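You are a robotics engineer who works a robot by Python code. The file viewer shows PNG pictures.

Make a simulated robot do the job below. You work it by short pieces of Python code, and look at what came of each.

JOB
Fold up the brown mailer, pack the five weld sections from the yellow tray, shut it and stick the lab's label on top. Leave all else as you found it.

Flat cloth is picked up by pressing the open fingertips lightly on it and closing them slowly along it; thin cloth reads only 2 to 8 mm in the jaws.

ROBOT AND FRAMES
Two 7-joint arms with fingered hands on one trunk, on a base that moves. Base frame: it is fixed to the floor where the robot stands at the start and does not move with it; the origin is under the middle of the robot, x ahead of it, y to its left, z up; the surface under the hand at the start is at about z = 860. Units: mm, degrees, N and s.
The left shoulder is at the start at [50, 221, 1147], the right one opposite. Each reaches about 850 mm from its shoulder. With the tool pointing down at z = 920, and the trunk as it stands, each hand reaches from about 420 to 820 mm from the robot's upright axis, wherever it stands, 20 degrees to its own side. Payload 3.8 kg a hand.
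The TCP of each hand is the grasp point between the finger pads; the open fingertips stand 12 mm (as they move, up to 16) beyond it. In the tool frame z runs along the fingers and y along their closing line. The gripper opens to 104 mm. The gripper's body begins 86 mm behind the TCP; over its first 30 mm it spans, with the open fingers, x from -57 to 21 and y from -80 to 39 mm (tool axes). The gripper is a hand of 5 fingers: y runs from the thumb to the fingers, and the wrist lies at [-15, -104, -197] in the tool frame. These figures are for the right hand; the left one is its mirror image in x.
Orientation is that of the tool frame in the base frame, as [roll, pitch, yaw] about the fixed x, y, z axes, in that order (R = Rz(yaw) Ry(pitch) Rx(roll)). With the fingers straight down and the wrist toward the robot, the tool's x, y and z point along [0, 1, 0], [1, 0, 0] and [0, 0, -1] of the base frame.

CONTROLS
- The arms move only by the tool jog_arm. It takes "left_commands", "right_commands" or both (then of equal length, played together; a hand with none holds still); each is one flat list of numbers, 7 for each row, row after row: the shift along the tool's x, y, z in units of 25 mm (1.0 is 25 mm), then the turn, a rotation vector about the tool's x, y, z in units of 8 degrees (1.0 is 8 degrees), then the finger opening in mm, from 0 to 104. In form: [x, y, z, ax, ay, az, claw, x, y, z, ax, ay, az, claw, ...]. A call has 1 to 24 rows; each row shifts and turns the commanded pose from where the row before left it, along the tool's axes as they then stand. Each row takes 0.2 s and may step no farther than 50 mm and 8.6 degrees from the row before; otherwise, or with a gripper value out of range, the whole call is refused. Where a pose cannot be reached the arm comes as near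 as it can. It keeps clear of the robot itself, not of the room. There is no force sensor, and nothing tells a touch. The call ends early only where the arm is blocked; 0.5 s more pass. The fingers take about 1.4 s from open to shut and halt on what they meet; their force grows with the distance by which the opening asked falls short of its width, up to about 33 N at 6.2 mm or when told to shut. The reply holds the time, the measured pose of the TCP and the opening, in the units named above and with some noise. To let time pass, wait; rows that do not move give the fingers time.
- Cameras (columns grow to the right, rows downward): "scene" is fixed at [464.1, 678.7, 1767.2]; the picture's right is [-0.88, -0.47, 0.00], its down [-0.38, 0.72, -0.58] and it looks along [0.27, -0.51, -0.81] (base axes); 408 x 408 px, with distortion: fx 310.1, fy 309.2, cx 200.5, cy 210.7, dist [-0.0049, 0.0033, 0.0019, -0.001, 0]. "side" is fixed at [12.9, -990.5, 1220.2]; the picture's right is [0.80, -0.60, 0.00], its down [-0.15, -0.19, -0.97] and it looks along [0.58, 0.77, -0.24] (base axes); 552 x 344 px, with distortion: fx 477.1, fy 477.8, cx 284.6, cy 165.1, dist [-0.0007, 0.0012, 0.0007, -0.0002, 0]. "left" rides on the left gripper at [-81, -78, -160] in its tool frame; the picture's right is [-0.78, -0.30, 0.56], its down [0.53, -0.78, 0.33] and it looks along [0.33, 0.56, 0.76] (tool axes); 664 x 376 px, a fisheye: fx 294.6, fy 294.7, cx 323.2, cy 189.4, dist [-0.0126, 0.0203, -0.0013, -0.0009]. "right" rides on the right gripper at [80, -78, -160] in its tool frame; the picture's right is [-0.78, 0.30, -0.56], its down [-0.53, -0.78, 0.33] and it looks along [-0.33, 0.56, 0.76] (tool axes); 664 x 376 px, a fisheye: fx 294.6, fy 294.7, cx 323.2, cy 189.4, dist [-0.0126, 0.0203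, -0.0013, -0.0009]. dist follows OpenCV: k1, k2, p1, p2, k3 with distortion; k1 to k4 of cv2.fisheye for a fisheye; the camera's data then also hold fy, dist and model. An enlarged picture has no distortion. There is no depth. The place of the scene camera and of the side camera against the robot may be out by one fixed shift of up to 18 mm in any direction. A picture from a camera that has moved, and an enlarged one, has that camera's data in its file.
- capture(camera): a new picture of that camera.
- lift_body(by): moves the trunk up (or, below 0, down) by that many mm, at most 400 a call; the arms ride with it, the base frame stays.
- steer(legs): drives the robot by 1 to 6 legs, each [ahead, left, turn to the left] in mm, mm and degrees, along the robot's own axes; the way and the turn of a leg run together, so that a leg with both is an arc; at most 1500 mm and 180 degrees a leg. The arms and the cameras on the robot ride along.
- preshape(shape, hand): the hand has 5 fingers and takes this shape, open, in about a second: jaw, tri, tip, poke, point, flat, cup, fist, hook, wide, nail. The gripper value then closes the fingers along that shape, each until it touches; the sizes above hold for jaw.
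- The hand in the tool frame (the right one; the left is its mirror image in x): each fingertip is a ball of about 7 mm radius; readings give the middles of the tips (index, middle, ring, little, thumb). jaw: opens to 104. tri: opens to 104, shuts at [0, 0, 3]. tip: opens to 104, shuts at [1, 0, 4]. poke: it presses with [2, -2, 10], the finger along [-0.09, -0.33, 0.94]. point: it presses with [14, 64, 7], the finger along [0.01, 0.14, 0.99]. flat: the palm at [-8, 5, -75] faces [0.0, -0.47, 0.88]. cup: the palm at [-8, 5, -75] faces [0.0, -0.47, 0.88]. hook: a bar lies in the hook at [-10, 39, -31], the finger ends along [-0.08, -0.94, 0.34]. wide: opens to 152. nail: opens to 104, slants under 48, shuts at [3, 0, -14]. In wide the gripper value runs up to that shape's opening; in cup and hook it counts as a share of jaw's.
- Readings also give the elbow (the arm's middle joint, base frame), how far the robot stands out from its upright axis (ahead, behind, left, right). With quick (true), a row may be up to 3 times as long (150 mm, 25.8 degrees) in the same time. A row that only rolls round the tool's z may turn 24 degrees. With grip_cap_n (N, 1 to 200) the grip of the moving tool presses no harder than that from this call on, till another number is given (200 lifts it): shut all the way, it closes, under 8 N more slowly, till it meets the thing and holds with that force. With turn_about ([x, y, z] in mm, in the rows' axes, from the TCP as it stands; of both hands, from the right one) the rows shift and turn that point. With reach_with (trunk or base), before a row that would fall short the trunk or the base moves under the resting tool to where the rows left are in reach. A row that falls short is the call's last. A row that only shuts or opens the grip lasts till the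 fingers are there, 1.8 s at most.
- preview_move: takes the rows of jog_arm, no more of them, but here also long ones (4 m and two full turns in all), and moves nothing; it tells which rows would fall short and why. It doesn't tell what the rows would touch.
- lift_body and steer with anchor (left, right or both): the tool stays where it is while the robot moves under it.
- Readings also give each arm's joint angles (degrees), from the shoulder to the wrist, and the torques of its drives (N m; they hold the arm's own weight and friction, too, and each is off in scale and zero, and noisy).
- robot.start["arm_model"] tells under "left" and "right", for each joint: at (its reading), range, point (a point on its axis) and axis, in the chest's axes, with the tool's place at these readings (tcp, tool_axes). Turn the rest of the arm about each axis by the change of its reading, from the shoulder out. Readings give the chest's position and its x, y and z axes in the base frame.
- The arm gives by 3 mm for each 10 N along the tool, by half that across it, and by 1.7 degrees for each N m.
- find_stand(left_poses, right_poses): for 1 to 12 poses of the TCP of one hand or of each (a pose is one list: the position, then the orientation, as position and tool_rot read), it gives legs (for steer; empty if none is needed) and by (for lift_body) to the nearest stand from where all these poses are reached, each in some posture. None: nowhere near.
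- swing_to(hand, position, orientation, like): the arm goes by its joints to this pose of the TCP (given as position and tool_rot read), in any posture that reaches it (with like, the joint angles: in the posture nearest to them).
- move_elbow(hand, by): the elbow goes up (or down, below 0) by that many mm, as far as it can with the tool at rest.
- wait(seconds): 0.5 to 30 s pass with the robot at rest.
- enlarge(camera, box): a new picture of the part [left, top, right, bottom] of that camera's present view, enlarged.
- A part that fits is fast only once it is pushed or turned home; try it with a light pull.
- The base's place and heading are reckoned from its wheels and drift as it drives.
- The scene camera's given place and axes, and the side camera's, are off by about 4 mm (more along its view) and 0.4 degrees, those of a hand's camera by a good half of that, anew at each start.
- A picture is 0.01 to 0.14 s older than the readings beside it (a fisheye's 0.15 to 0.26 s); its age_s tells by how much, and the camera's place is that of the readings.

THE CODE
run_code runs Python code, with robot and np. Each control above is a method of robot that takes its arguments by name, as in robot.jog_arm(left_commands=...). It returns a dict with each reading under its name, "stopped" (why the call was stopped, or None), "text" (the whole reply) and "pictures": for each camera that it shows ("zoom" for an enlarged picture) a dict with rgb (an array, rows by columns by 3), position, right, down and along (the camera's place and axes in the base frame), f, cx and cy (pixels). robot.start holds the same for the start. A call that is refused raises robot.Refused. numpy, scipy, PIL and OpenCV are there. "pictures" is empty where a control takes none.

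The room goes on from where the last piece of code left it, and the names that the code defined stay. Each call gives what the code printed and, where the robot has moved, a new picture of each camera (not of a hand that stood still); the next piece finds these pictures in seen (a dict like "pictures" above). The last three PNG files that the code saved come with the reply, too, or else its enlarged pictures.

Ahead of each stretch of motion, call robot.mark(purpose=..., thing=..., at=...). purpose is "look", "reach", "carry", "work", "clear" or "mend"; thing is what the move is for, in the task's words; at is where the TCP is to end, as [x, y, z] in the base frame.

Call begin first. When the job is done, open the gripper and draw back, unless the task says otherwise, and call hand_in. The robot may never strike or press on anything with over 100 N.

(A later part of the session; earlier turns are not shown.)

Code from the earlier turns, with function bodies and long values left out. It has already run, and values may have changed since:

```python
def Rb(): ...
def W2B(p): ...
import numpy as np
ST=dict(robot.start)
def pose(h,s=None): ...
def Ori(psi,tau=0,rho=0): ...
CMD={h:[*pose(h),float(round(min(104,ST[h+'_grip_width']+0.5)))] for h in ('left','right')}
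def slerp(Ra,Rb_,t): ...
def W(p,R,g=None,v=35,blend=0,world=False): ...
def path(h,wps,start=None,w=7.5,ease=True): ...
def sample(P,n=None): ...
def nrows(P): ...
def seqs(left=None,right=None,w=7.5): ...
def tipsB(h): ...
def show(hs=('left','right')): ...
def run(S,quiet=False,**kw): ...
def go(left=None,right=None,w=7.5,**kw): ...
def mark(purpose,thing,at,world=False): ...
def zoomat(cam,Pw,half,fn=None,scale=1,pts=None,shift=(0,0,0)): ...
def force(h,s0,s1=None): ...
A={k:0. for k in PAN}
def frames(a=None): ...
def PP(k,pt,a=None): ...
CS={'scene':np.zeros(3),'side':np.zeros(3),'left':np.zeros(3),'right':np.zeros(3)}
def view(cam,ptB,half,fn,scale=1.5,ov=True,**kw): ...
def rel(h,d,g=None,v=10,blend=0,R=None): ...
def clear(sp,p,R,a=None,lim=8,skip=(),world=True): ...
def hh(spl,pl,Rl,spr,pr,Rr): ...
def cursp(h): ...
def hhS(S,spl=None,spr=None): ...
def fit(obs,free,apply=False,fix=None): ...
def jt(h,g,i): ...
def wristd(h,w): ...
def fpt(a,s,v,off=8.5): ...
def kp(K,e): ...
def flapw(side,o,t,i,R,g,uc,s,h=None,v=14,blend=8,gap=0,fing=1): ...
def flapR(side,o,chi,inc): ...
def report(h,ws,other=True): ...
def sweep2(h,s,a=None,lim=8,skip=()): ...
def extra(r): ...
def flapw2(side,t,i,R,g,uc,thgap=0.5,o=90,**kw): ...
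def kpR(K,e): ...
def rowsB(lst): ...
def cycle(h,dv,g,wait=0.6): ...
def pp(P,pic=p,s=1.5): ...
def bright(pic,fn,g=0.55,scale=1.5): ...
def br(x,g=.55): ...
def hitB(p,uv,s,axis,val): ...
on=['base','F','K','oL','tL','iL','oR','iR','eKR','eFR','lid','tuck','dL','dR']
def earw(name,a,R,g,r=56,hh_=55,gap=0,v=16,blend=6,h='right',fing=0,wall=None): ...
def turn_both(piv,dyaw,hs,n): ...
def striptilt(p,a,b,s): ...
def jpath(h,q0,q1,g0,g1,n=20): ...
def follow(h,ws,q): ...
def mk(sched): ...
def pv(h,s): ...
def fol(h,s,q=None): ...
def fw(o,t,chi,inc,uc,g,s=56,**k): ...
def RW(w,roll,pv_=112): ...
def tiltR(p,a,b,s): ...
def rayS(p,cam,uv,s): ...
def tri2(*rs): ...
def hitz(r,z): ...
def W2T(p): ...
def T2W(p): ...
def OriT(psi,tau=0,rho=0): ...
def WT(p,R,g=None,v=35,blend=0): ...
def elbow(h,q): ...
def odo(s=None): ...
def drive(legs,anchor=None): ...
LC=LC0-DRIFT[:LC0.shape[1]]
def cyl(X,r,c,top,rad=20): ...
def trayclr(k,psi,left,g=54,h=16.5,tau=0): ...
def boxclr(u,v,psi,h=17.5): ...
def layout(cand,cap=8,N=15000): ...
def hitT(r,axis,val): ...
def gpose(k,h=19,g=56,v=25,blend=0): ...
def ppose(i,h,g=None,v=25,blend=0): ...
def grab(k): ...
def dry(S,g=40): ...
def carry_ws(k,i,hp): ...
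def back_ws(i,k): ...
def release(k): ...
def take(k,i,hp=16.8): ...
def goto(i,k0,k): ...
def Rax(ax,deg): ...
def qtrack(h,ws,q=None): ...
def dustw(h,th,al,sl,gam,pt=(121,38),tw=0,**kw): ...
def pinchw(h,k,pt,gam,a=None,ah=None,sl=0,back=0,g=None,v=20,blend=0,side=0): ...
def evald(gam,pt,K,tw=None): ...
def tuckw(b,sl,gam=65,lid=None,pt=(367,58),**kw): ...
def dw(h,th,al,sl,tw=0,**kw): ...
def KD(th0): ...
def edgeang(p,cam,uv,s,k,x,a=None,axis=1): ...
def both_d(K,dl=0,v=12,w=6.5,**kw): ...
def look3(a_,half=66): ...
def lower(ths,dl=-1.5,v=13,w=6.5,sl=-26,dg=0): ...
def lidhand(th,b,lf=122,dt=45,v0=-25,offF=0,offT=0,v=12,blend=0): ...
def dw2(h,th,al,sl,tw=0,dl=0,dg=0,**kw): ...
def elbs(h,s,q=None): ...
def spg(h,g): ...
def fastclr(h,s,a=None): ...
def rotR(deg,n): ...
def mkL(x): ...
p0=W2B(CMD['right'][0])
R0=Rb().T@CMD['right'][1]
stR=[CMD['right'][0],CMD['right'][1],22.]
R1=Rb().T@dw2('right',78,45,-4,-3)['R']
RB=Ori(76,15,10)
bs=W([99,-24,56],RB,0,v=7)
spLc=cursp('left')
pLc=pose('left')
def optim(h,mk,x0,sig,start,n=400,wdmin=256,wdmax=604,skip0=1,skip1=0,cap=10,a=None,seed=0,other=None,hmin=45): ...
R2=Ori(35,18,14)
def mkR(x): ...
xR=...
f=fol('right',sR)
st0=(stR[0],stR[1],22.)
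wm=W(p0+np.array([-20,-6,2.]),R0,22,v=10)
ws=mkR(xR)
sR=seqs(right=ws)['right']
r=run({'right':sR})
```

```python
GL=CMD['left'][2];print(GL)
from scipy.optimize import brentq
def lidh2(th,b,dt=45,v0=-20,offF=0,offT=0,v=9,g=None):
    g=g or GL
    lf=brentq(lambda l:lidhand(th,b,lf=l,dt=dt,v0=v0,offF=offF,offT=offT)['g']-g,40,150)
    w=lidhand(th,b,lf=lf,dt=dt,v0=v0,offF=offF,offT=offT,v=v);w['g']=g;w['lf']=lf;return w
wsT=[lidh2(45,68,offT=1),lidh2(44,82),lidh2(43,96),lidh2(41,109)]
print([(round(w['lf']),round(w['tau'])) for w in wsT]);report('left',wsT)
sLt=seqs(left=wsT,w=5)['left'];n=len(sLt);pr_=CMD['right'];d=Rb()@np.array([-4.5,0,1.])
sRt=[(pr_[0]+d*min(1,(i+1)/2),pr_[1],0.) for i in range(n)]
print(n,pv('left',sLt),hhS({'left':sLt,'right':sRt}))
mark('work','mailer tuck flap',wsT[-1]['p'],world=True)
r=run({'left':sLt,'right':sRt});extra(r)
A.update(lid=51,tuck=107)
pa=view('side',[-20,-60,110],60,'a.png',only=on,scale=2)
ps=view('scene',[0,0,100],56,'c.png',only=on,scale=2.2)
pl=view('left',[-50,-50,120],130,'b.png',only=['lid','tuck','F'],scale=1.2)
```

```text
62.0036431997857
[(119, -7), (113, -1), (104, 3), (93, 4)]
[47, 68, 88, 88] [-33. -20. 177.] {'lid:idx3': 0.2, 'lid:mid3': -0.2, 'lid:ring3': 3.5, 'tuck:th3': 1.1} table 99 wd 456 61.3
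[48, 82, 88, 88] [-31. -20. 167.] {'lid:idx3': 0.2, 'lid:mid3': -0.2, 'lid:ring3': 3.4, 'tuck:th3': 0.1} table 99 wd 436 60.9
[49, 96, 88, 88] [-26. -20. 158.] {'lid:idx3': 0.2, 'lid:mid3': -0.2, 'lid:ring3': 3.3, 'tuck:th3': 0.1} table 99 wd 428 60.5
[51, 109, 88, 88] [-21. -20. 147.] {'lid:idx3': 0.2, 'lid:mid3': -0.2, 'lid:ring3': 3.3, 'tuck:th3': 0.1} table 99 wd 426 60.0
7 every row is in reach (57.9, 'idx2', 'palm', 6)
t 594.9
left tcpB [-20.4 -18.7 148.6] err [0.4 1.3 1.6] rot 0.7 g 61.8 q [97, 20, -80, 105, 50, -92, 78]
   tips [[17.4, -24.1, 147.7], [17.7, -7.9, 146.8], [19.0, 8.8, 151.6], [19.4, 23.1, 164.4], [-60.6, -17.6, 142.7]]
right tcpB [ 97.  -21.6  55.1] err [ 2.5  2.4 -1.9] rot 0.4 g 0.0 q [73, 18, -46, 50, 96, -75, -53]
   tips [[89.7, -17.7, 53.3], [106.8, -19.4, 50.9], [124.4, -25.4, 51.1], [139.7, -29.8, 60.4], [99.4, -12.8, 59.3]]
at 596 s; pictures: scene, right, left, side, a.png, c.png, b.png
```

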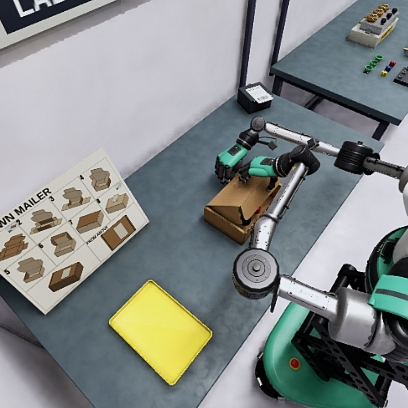

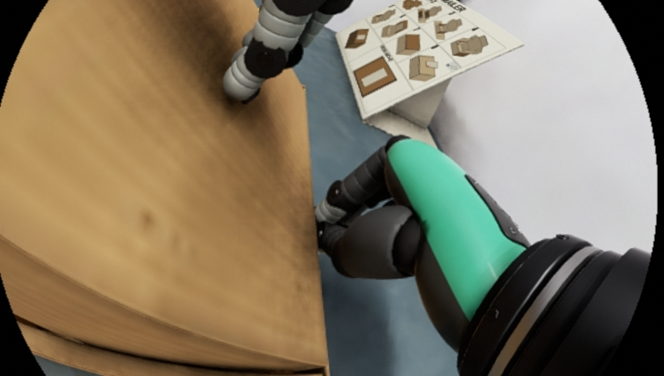

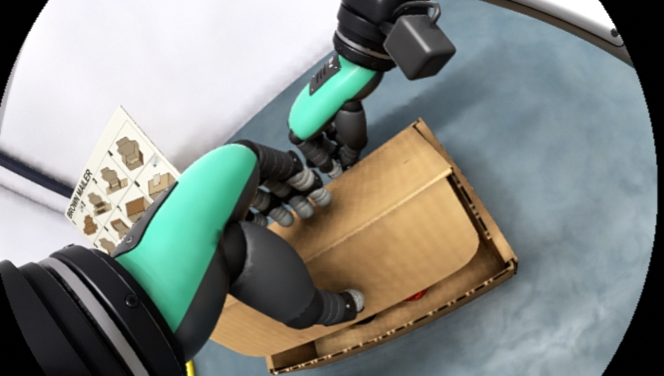

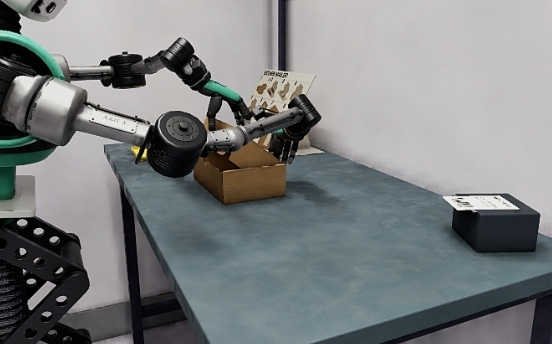

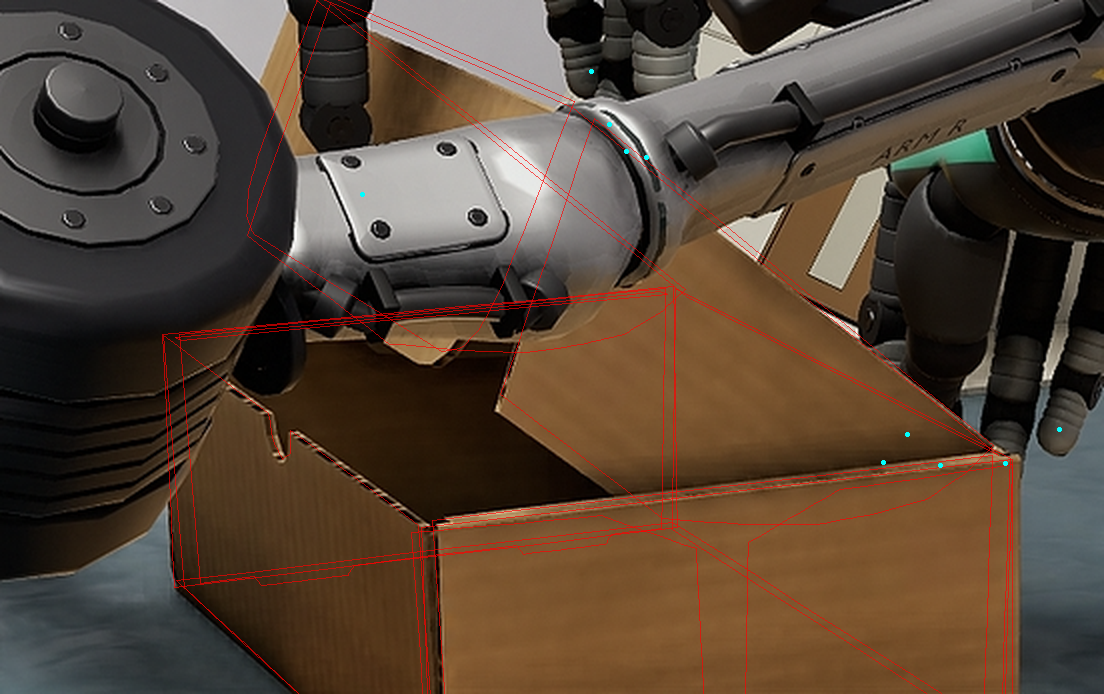

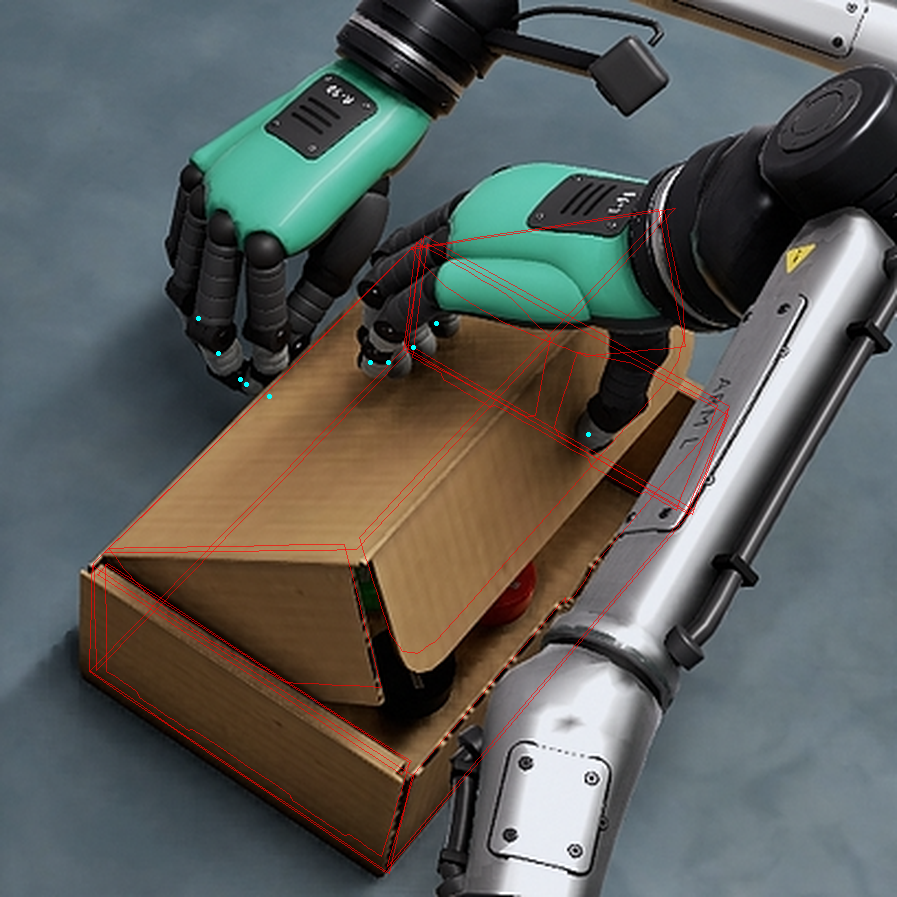

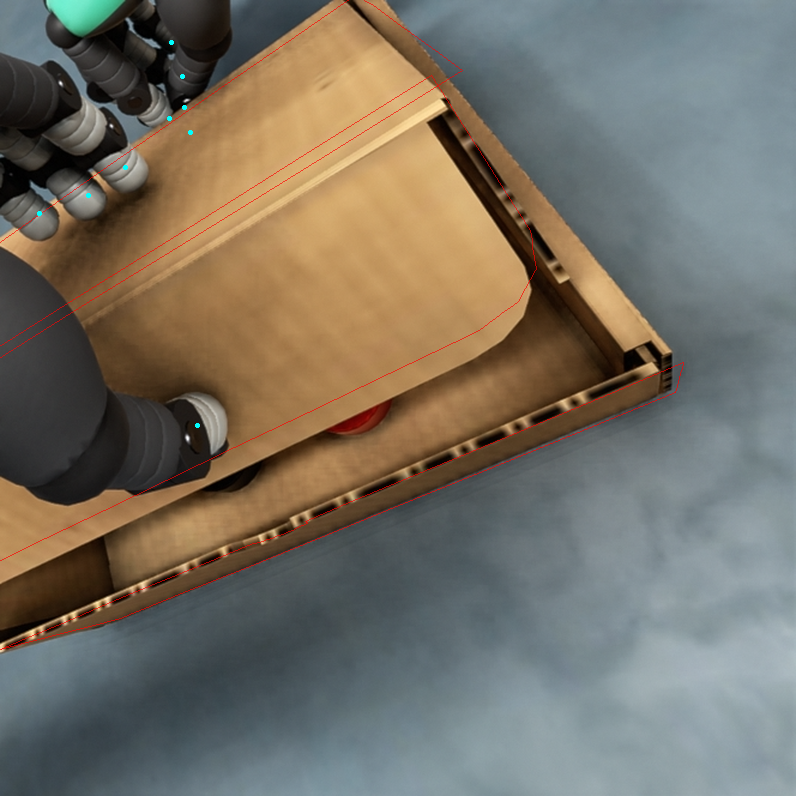

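```python
ob=[(ps,'scene',(80,575),2.2,'oL',(80.5,201.2,0)),(ps,'scene',(82,674),2.2,'oL',(80.5,123.8,0)),(ps,'scene',(360,564),2.2,'lid',(311,112.5,1.5)),(ps,'scene',(383,876),2.2,'oL',(-80.5,123.8,0)),(ps,'scene',(381,703),2.2,'dL',(280.5,181,1.5)),(ps,'scene',(403,779),2.2,'oL',(-80.5,201.2,0))]
fit(ob,['du','dv','lid'])
ob2=[(pl,'left',(447,100),1.2,'lid',(311,-112.5,1.5)),(pl,'left',(671,353),1.2,'oR',(-80.5,-201.2,0)),(pl,'left',(566,281),1.2,'dR',(280.5,-181,1.5))]
fit(ob2,['du','dv','lid'])
o=fit(ob+ob2,['du','dv','dyaw','lid'],apply=True)
b1=edgeang(ps,'scene',(500,601),2.2,'tuck',382.5);b2=edgeang(pl,'left',(380,407),1.2,'tuck',382.5);print(b1,b2)
for b in(100,103,106,109):
    P=PP('tuck',[382.5,0,0],{'tuck':b});Hh=PP('lid',[156.7,0,1.5]);Fw=PP('F',[-157,50,3]);print(b,P.round(1),round(np.linalg.norm((P-Hh)[[0,2]]),1),round(np.linalg.norm((Fw-Hh)[[0,2]]),1))
```

```text
{'du': 1.0, 'dv': 1.0, 'lid': 54.0} res px [4, -5, 0, 1, 1, 0, -1, 2, -5, -1, 1, 2]
{'du': 2.0, 'dv': 5.5, 'lid': 53.7} res px [-1, 3, 3, 3, -2, -7]
{'du': 1.2, 'dv': 4.5, 'dyaw': 0.3, 'lid': 53.5} res px [-1, 2, -5, 7, -5, 4, -4, 8, -9, 3, -2, 8, 4, -1, 9, 1, 3, -10]
{'o': array([622.88186387,  26.6961493 , 860.        ]), 'yaw': np.float64(-11.224229142911781)}
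[np.float64(6.0), np.float64(6.25), np.float64(6.5), np.float64(101.5), np.float64(101.75), np.float64(102.0)] [np.float64(-2.0), np.float64(-1.75), np.float64(-1.5), np.float64(103.25), np.float64(103.5), np.float64(103.75)]
100 [-74.    0.  112.6] 159.8 162.9
103 [-70.7   0.  110.8] 156.2 162.9
106 [-67.3   0.  109.2] 152.6 162.9
109 [-63.8   0.  107.8] 148.9 162.9
at 596 s; pictures: none, as the robot has not moved
```

```python
v0=W2B(CMD['left'][0])[1];print(v0)
wsT=[lidh2(39,112,v0=v0),lidh2(33,112,v0=v0),lidh2(28,112,v0=v0),lidh2(23,111,v0=v0)]
print([(round(w['lf']),round(w['tau'])) for w in wsT]);report('left',wsT)
print(clear(spg('left',62),wsT[-1]['p'],wsT[-1]['R'],a={'lid':71,'tuck':106},lim=20,skip=('lid','tuck')))
S=seqs(left=wsT,w=5);print(len(S['left']),pv('left',S['left']),hhS(S),elbs('left',S['left'])[-1])
mark('work','mailer lid',lidh2(23,111,v0=v0)['p'],world=True)
r=run(S);extra(r)
A.update(lid=71.5,tuck=105)
pa=view('side',[-20,-60,100],60,'a.png',only=on,scale=2)
ps=view('scene',[0,0,80],56,'c.png',only=on,scale=2.2)
pl=view('left',[-70,-50,90],130,'b.png',only=['lid','tuck','F'],scale=1.2)
```

```text
-24.384610658301856
[(90, 6), (90, 12), (90, 17), (91, 22)]
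[53, 112, 88, 88] [-21. -24. 142.] {'lid:idx3': 0.2, 'lid:mid3': -0.2, 'lid:ring3': 3.3, 'tuck:th3': 0.0} table 99 wd 423 58.4
[59, 112, 88, 88] [-27. -24. 131.] {'lid:idx3': 0.2, 'lid:mid3': -0.2, 'lid:ring3': 3.3, 'tuck:th3': 0.0} table 99 wd 402 61.0
[64, 112, 88, 88] [-31. -24. 121.] {'lid:idx3': 0.2, 'lid:mid3': -0.2, 'lid:ring3': 3.3, 'tuck:th3': 0.0} table 99 wd 387 64.2
[69, 111, 88, 88] [-35. -24. 111.] {'lid:idx3': 0.2, 'lid:mid3': -0.2, 'lid:ring3': 3.3, 'tuck:th3': 0.0} table 87 wd 375 68.8
{'F:th3': 10.2}
6 every row is in reach (56.7, 'idx2', 'palm', 0) [53, 558, 268]
t 599.7
left tcpB [-34.4 -22.8 113.4] err [0.8 1.6 2.1] rot 0.3 g 61.9 q [94, 23, -92, 118, 26, -93, 93]
   tips [[2.7, -29.2, 124.2], [2.9, -11.2, 124.3], [2.1, 4.7, 128.6], [-1.6, 19.0, 140.8], [-67.8, -21.9, 96.0]]
at 601 s; pictures: scene, left, side, a.png, c.png, b.png
```

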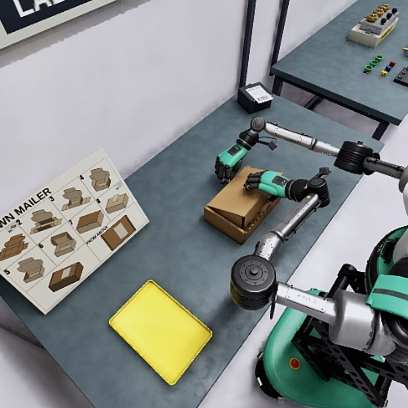

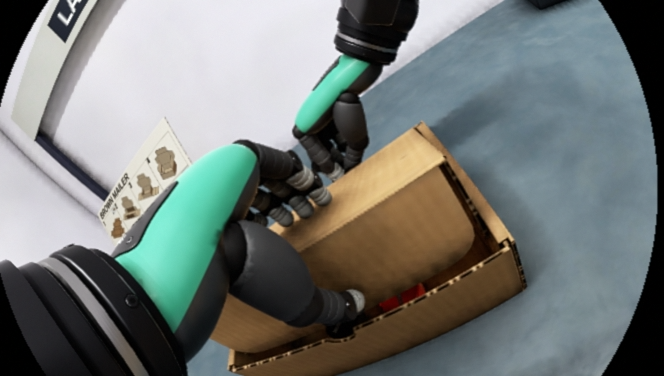

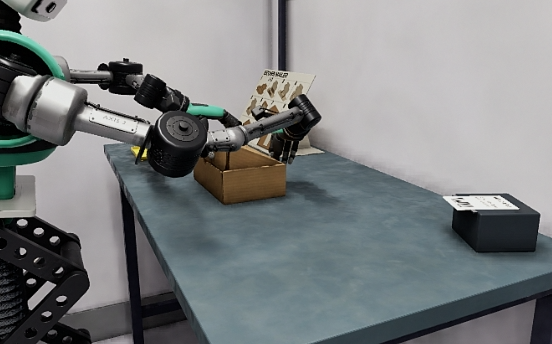

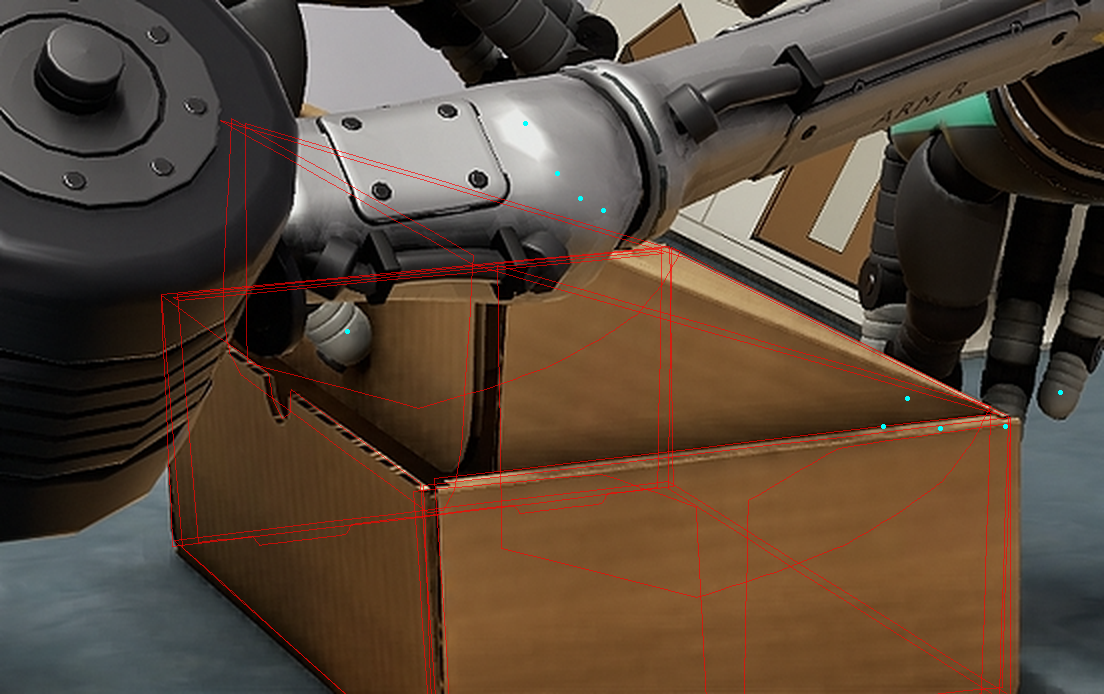

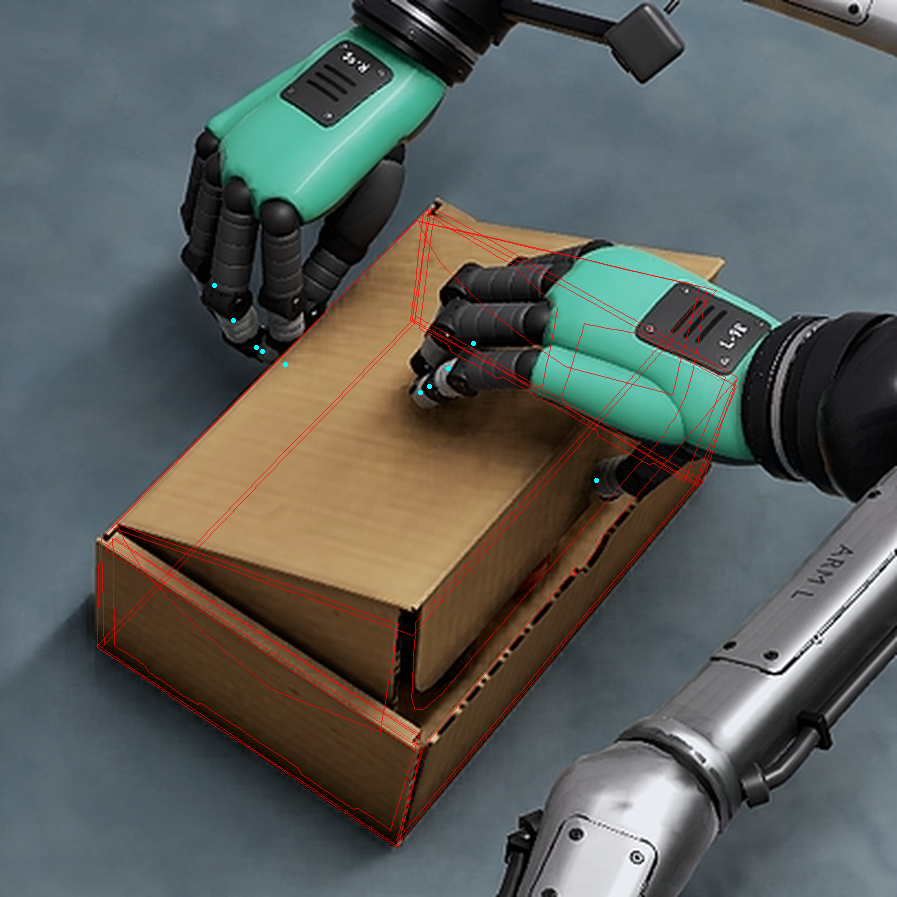

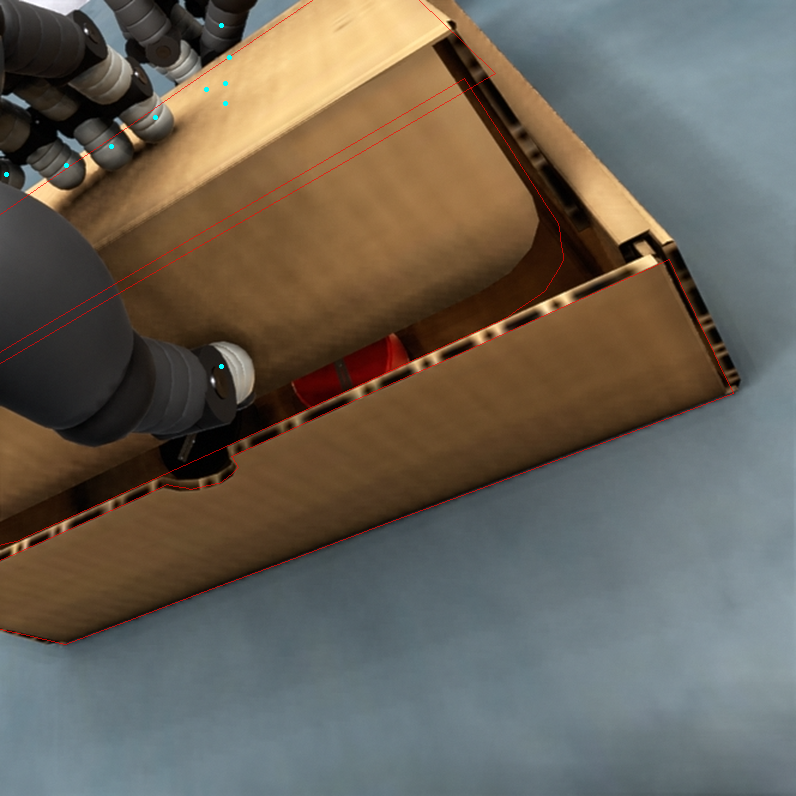

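```python
ob=[(ps,'scene',(96,543),2.2,'oL',(80.5,201.2,0)),(ps,'scene',(98,647),2.2,'oL',(80.5,123.8,0)),(ps,'scene',(400,609),2.2,'lid',(311,112.5,1.5)),(ps,'scene',(398,846),2.2,'oL',(-80.5,123.8,0)),(ps,'scene',(723,260),2.2,'lid',(311,-112.5,1.5)),(ps,'scene',(440,200),2.2,'oR',(80.5,-201.2,0)),(pl,'left',(453,24),1.2,'lid',(311,-112.5,1.5)),(pl,'left',(675,241),1.2,'oR',(-80.5,-201.2,0))]
o=fit(ob,['du','dv','dyaw','lid'],apply=True)
print(edgeang(pl,'left',(400,332),1.2,'tuck',382.5),edgeang(ps,'scene',(480,641),2.2,'tuck',382.5))
F=frames({'tuck':111})
for k,i in(('lid',0),('lid',1),('tuck',4)): print(k,((tipsB('left')[i]-F[k][:3,3])@F[k][:3,:3]).round(1))
print(PP('tuck',[382.5,0,0],{'tuck':111}))
```

```text
{'du': 1.2, 'dv': 0.4, 'dyaw': -0.0, 'lid': 67.4} res px [-4, 1, -8, 1, 2, 2, -6, 5, -13, 5, -7, 3, 3, -4, 11, 4]
{'o': array([624.13677105,  26.85491948, 860.        ]), 'yaw': np.float64(-11.224229142911781)}
[np.float64(4.75), np.float64(5.0), np.float64(5.25), np.float64(107.75), np.float64(108.0)] [np.float64(105.25), np.float64(105.5)]
lid [249.  -29.6  -6.3]
lid [248.9 -11.6  -6.5]
tuck [358.4 -22.3  -6.5]
[-64.08745272   0.          71.62037279]
at 601 s; pictures: none, as the robot has not moved
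```

```python
v0=W2B(CMD['left'][0])[1]
def fpose(th,lf,tau,g,v=8,off=6.4):
    Fp=PP('lid',[156.7+lf,v0,1.5-1.5-off],{'lid':92-th})-[1.2,0,1.6];R=Ori(0,tau,0);tip=(jt('left',g,0)+jt('left',g,1))/2
    w=W(Fp-R@(tip*[0,1,1]),R,g,v);w['th']=W2B(w['p']+w['R']@jt('left',g,4)).round(1);return w
print(W2B(fpose(24.6,92.3,22,62)['p']),W2B(CMD['left'][0]))
wsT=[fpose(21.5,92,18.5,GL),fpose(18,92,15,GL)];print([w['th'] for w in wsT])
r=go(left=wsT,w=4,quiet=True);extra(r)
w2=fpose(17,93,13,96);print(w2['th'])
s=[(CMD['left'][0]+(w2['p']-CMD['left'][0])*t,slerp(CMD['left'][1],w2['R'],t),GL+(96-GL)*t) for t in(.2,.45,.75,1)]
r=run({'left':s});extra(r)
A.update(lid=75,tuck=96)
pa=view('side',[-20,-60,100],60,'a.png',only=on,scale=2)
ps=view('scene',[0,0,80],56,'c.png',only=on,scale=2.2)
pl=view('left',[-70,-50,90],130,'b.png',only=['lid','tuck','F'],scale=1.2)
```

```text
[-36.25938473 -24.78461066 111.85596699] [-36.43227158 -24.78461066 111.3012328 ]
[array([-75.1, -24.8,  94.9]), array([-78.8, -24.8,  94.3])]
[-114.1  -24.8   88.3]
t 604.9
left tcpB [-60.1 -22.  105.9] err [-0.1  2.8  3. ] rot 0.3 g 96.0 q [93, 23, -89, 118, 36, -94, 92]
   tips [[-2.5, -29.6, 117.9], [-2.9, -11.5, 115.7], [-5.2, 6.0, 118.3], [-12.2, 21.6, 135.3], [-114.8, -22.3, 89.5]]
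at 606 s; pictures: scene, left, side, a.png, c.png, b.png
```

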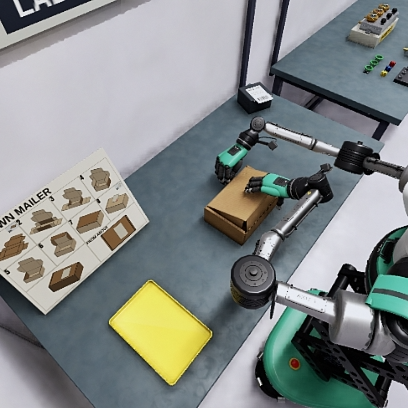

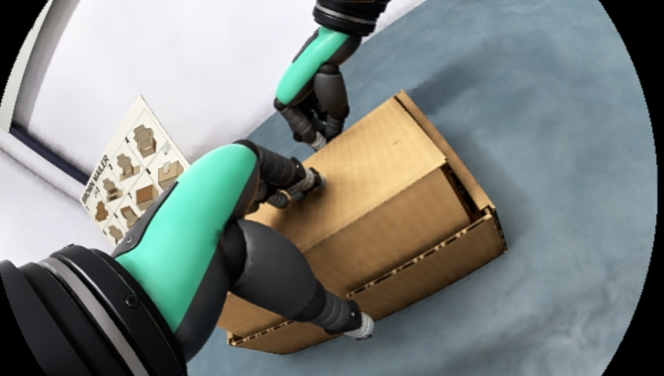

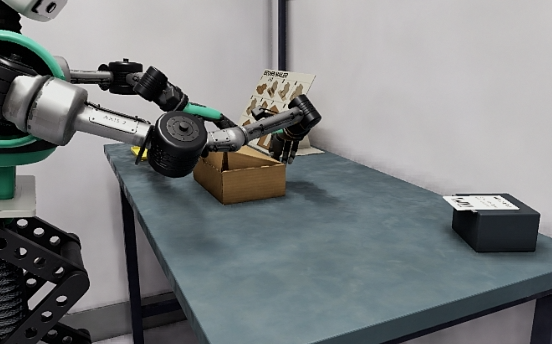

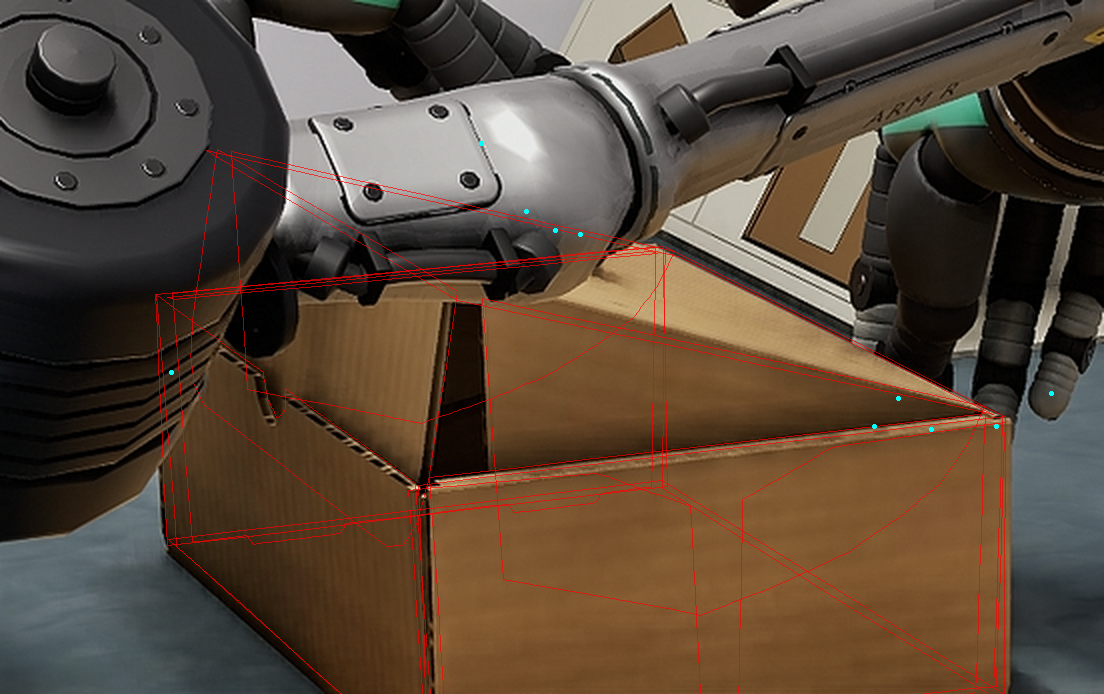

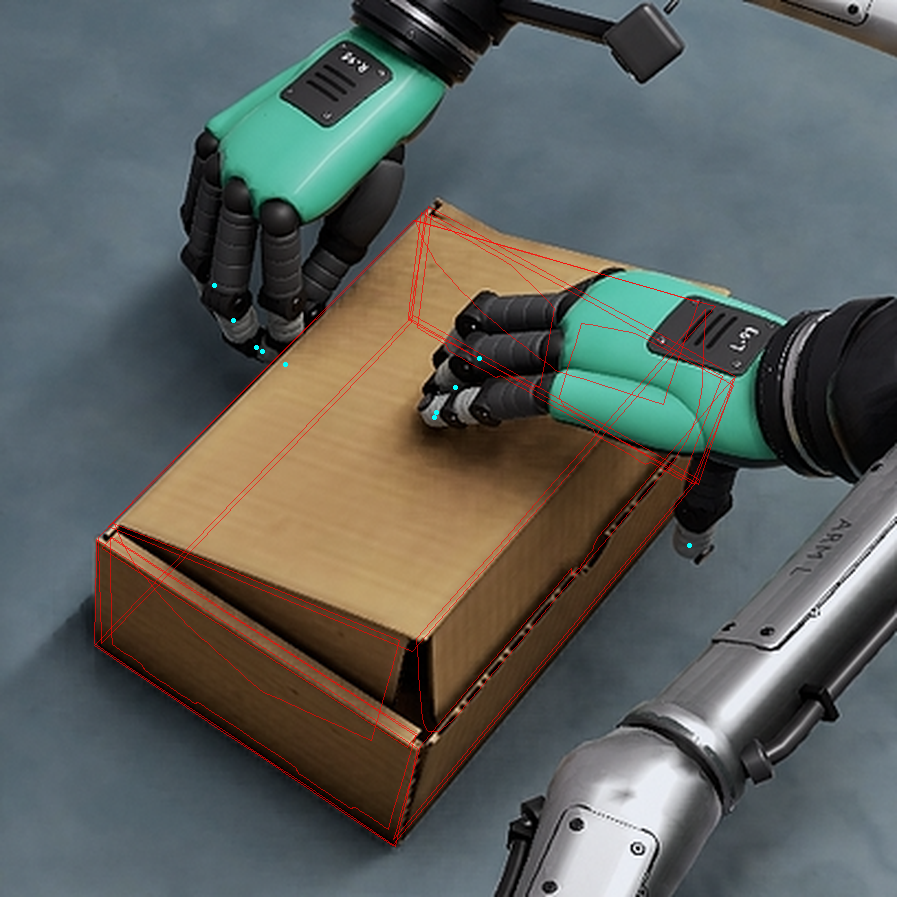

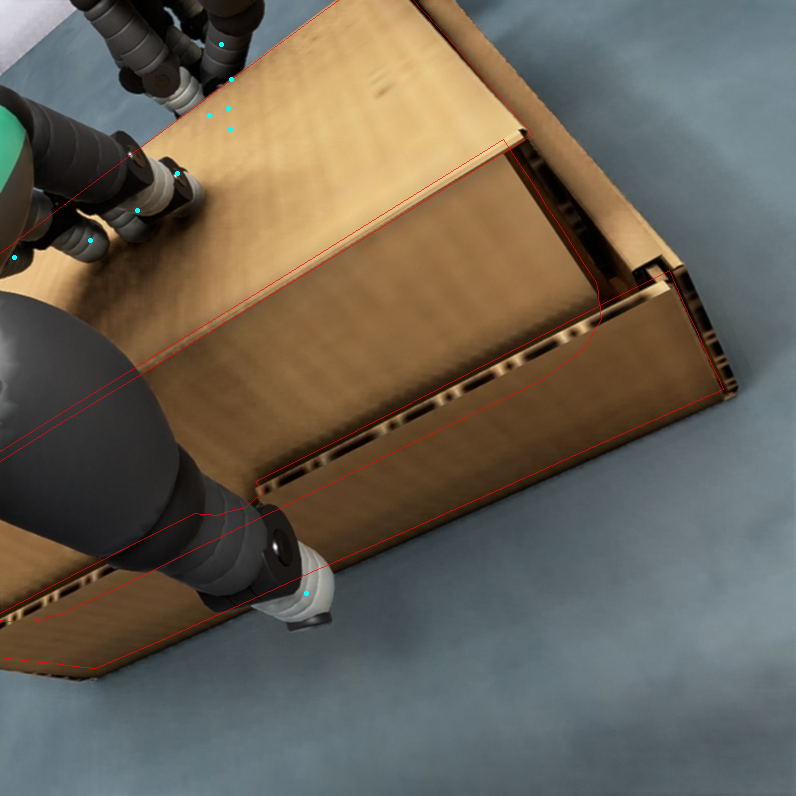

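```python
wsT=[fpose(11,94,12,96,v=7),fpose(4,95,11,96,v=7),fpose(-2.5,96,10,96,v=5)];print([w['th'] for w in wsT])
S=seqs(left=wsT,w=4);print(sweep2('left',S['left'],a={'lid':92,'tuck':86},skip=('lid','dL','dR','base')),hhS(S),pv('left',S['left']))
mark('work','mailer lid',wsT[-1]['p'],world=True)
Sp=dict(ST);r=run(S);extra(r);print(force('left',Sp))
A.update(lid=92,tuck=86)
pa=view('side',[-20,-60,80],55,'a.png',only=['lid','oR','F'],scale=2)
ps=view('scene',[0,0,70],52,'c.png',ov=False,scale=2.2)
pl=view('left',[-70,-50,80],130,'b.png',ov=False,scale=1.2)
```

```text
[array([-118.6,  -24.8,   81.1]), array([-122.5,  -24.8,   71.8]), array([-124.8,  -24.8,   62.9])]
{'table': (55.4, 5, 'th3')} (79.9, 'idx3', 'th1', 0) every row is in reach
t 609.9
left tcpB [-66.7 -22.3  79.4] err [3.4 2.5 4.7] rot 0.7 g 96.9 q [91, 22, -90, 118, 35, -94, 92]
   tips [[-14.9, -28.0, 84.0], [-10.8, -11.2, 85.0], [-11.4, 6.1, 89.1], [-17.3, 20.3, 106.9], [-121.4, -22.1, 66.8]]
(array([ 2.8, -2.2,  1. ]), array([-0.66,  0.67, -1.37,  0.88,  0.61,  0.27,  0.13]))
at 611 s; pictures: scene, left, side, a.png, c.png, b.png
```

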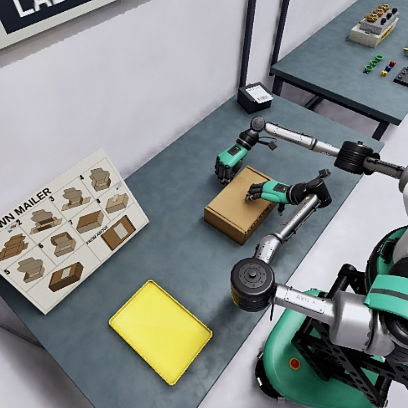

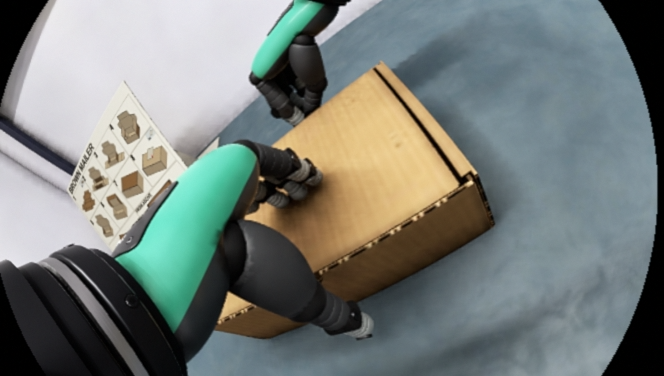

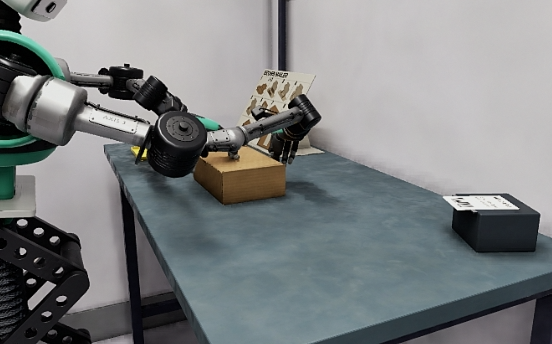

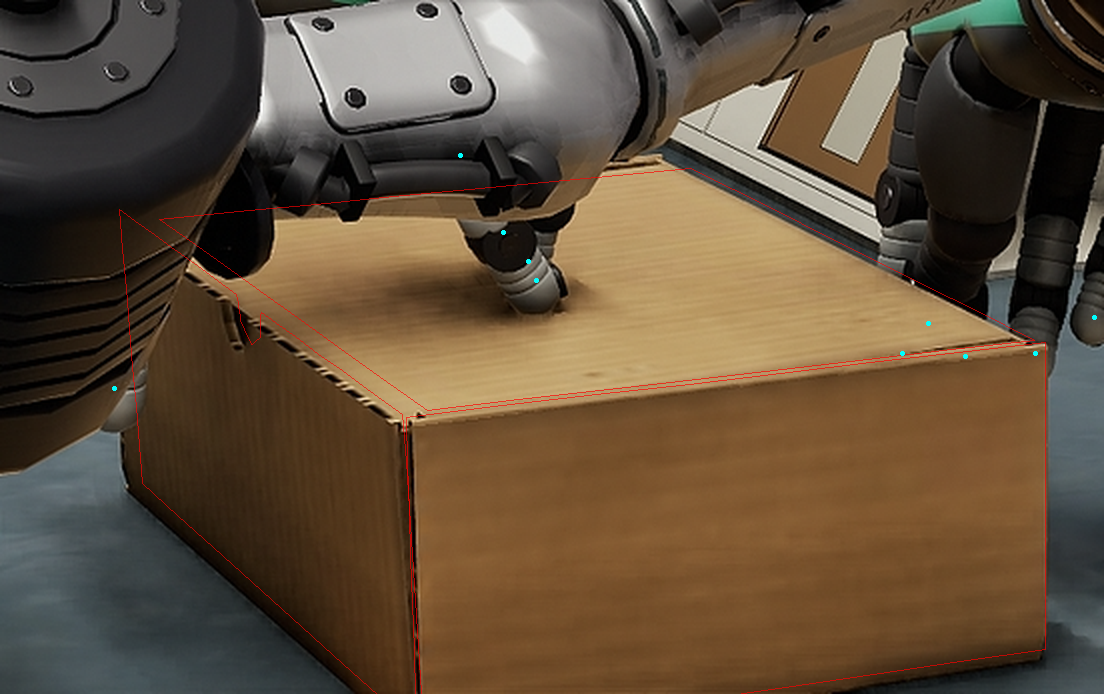

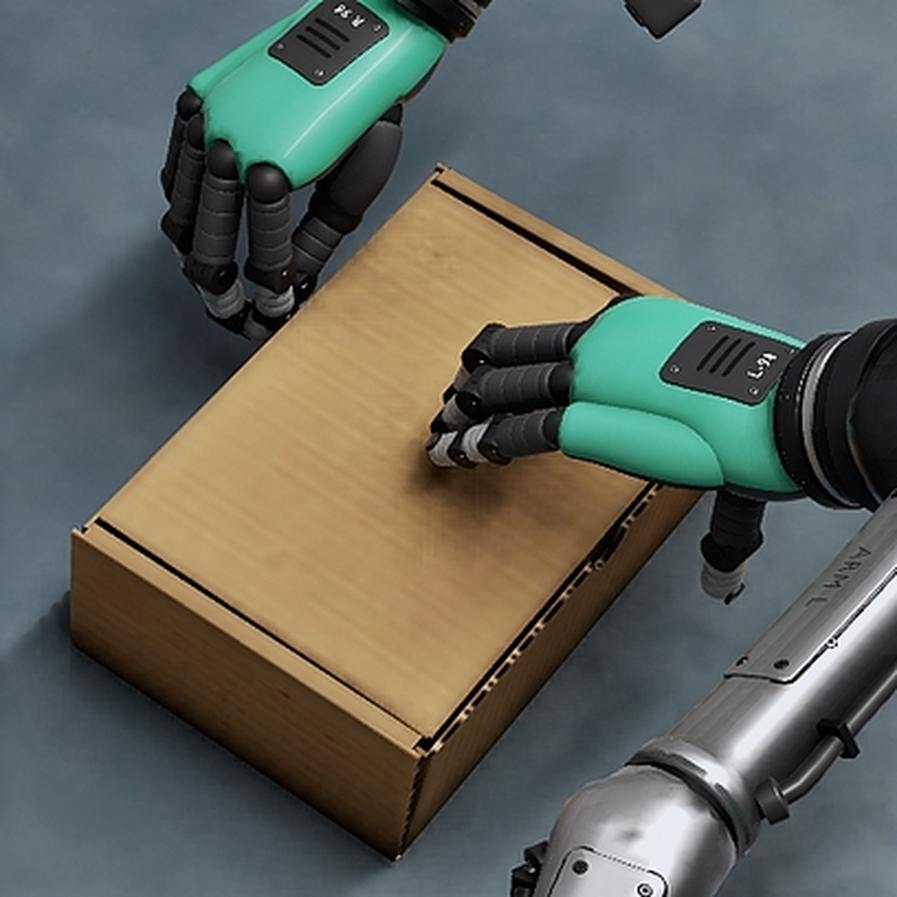

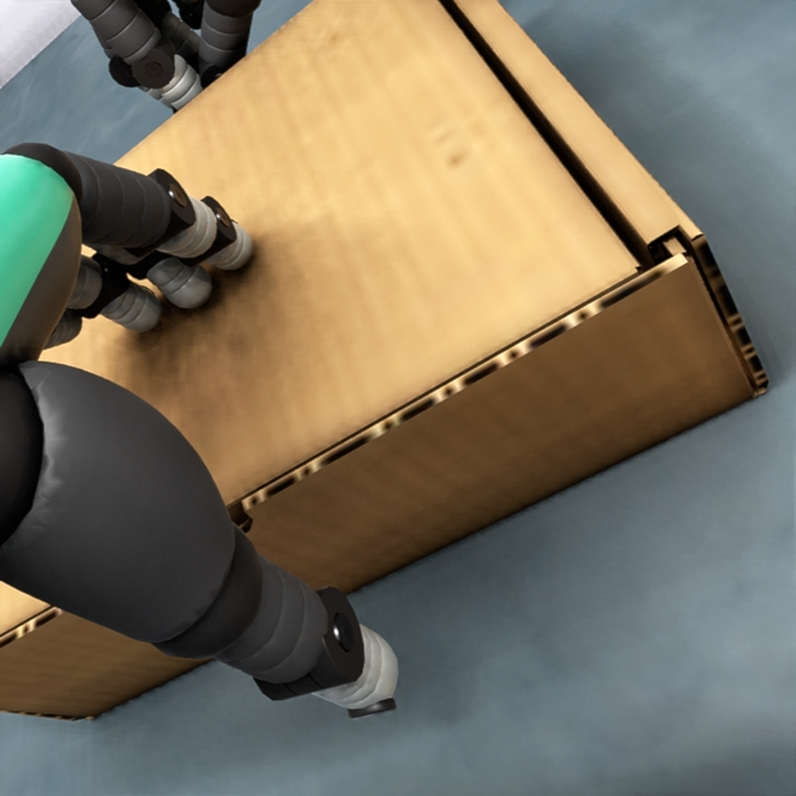

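```python
mark('clear','mailer lid',rel('left',[0,0,18])['p'],world=True)
r=go(left=[rel('left',[-2,0,18],v=7)]);extra(r)
import time;time.sleep(1.5)
pa=view('side',[-20,-60,80],55,'a.png',only=['lid','oR','F'],scale=2)
pl=view('left',[-70,-50,80],130,'b.png',ov=False,scale=1.2)
p=zoomat('side',LC.mean(0)+CS['side']+[0,0,-15],62);bright(p,'c.png',g=.8,scale=2);PLS=p
```

```text
t 612.2
left tcpB [-70.3 -22.9  94. ] err [1.7 1.9 1.3] rot 0.4 g 95.8 q [92, 22, -88, 118, 38, -95, 91]
   tips [[-15.3, -28.7, 98.7], [-15.2, -11.3, 99.7], [-14.8, 5.3, 102.9], [-20.5, 19.5, 120.8], [-125.2, -22.6, 82.3]]
at 615 s; pictures: scene, left, side, a.png, b.png, c.png
```

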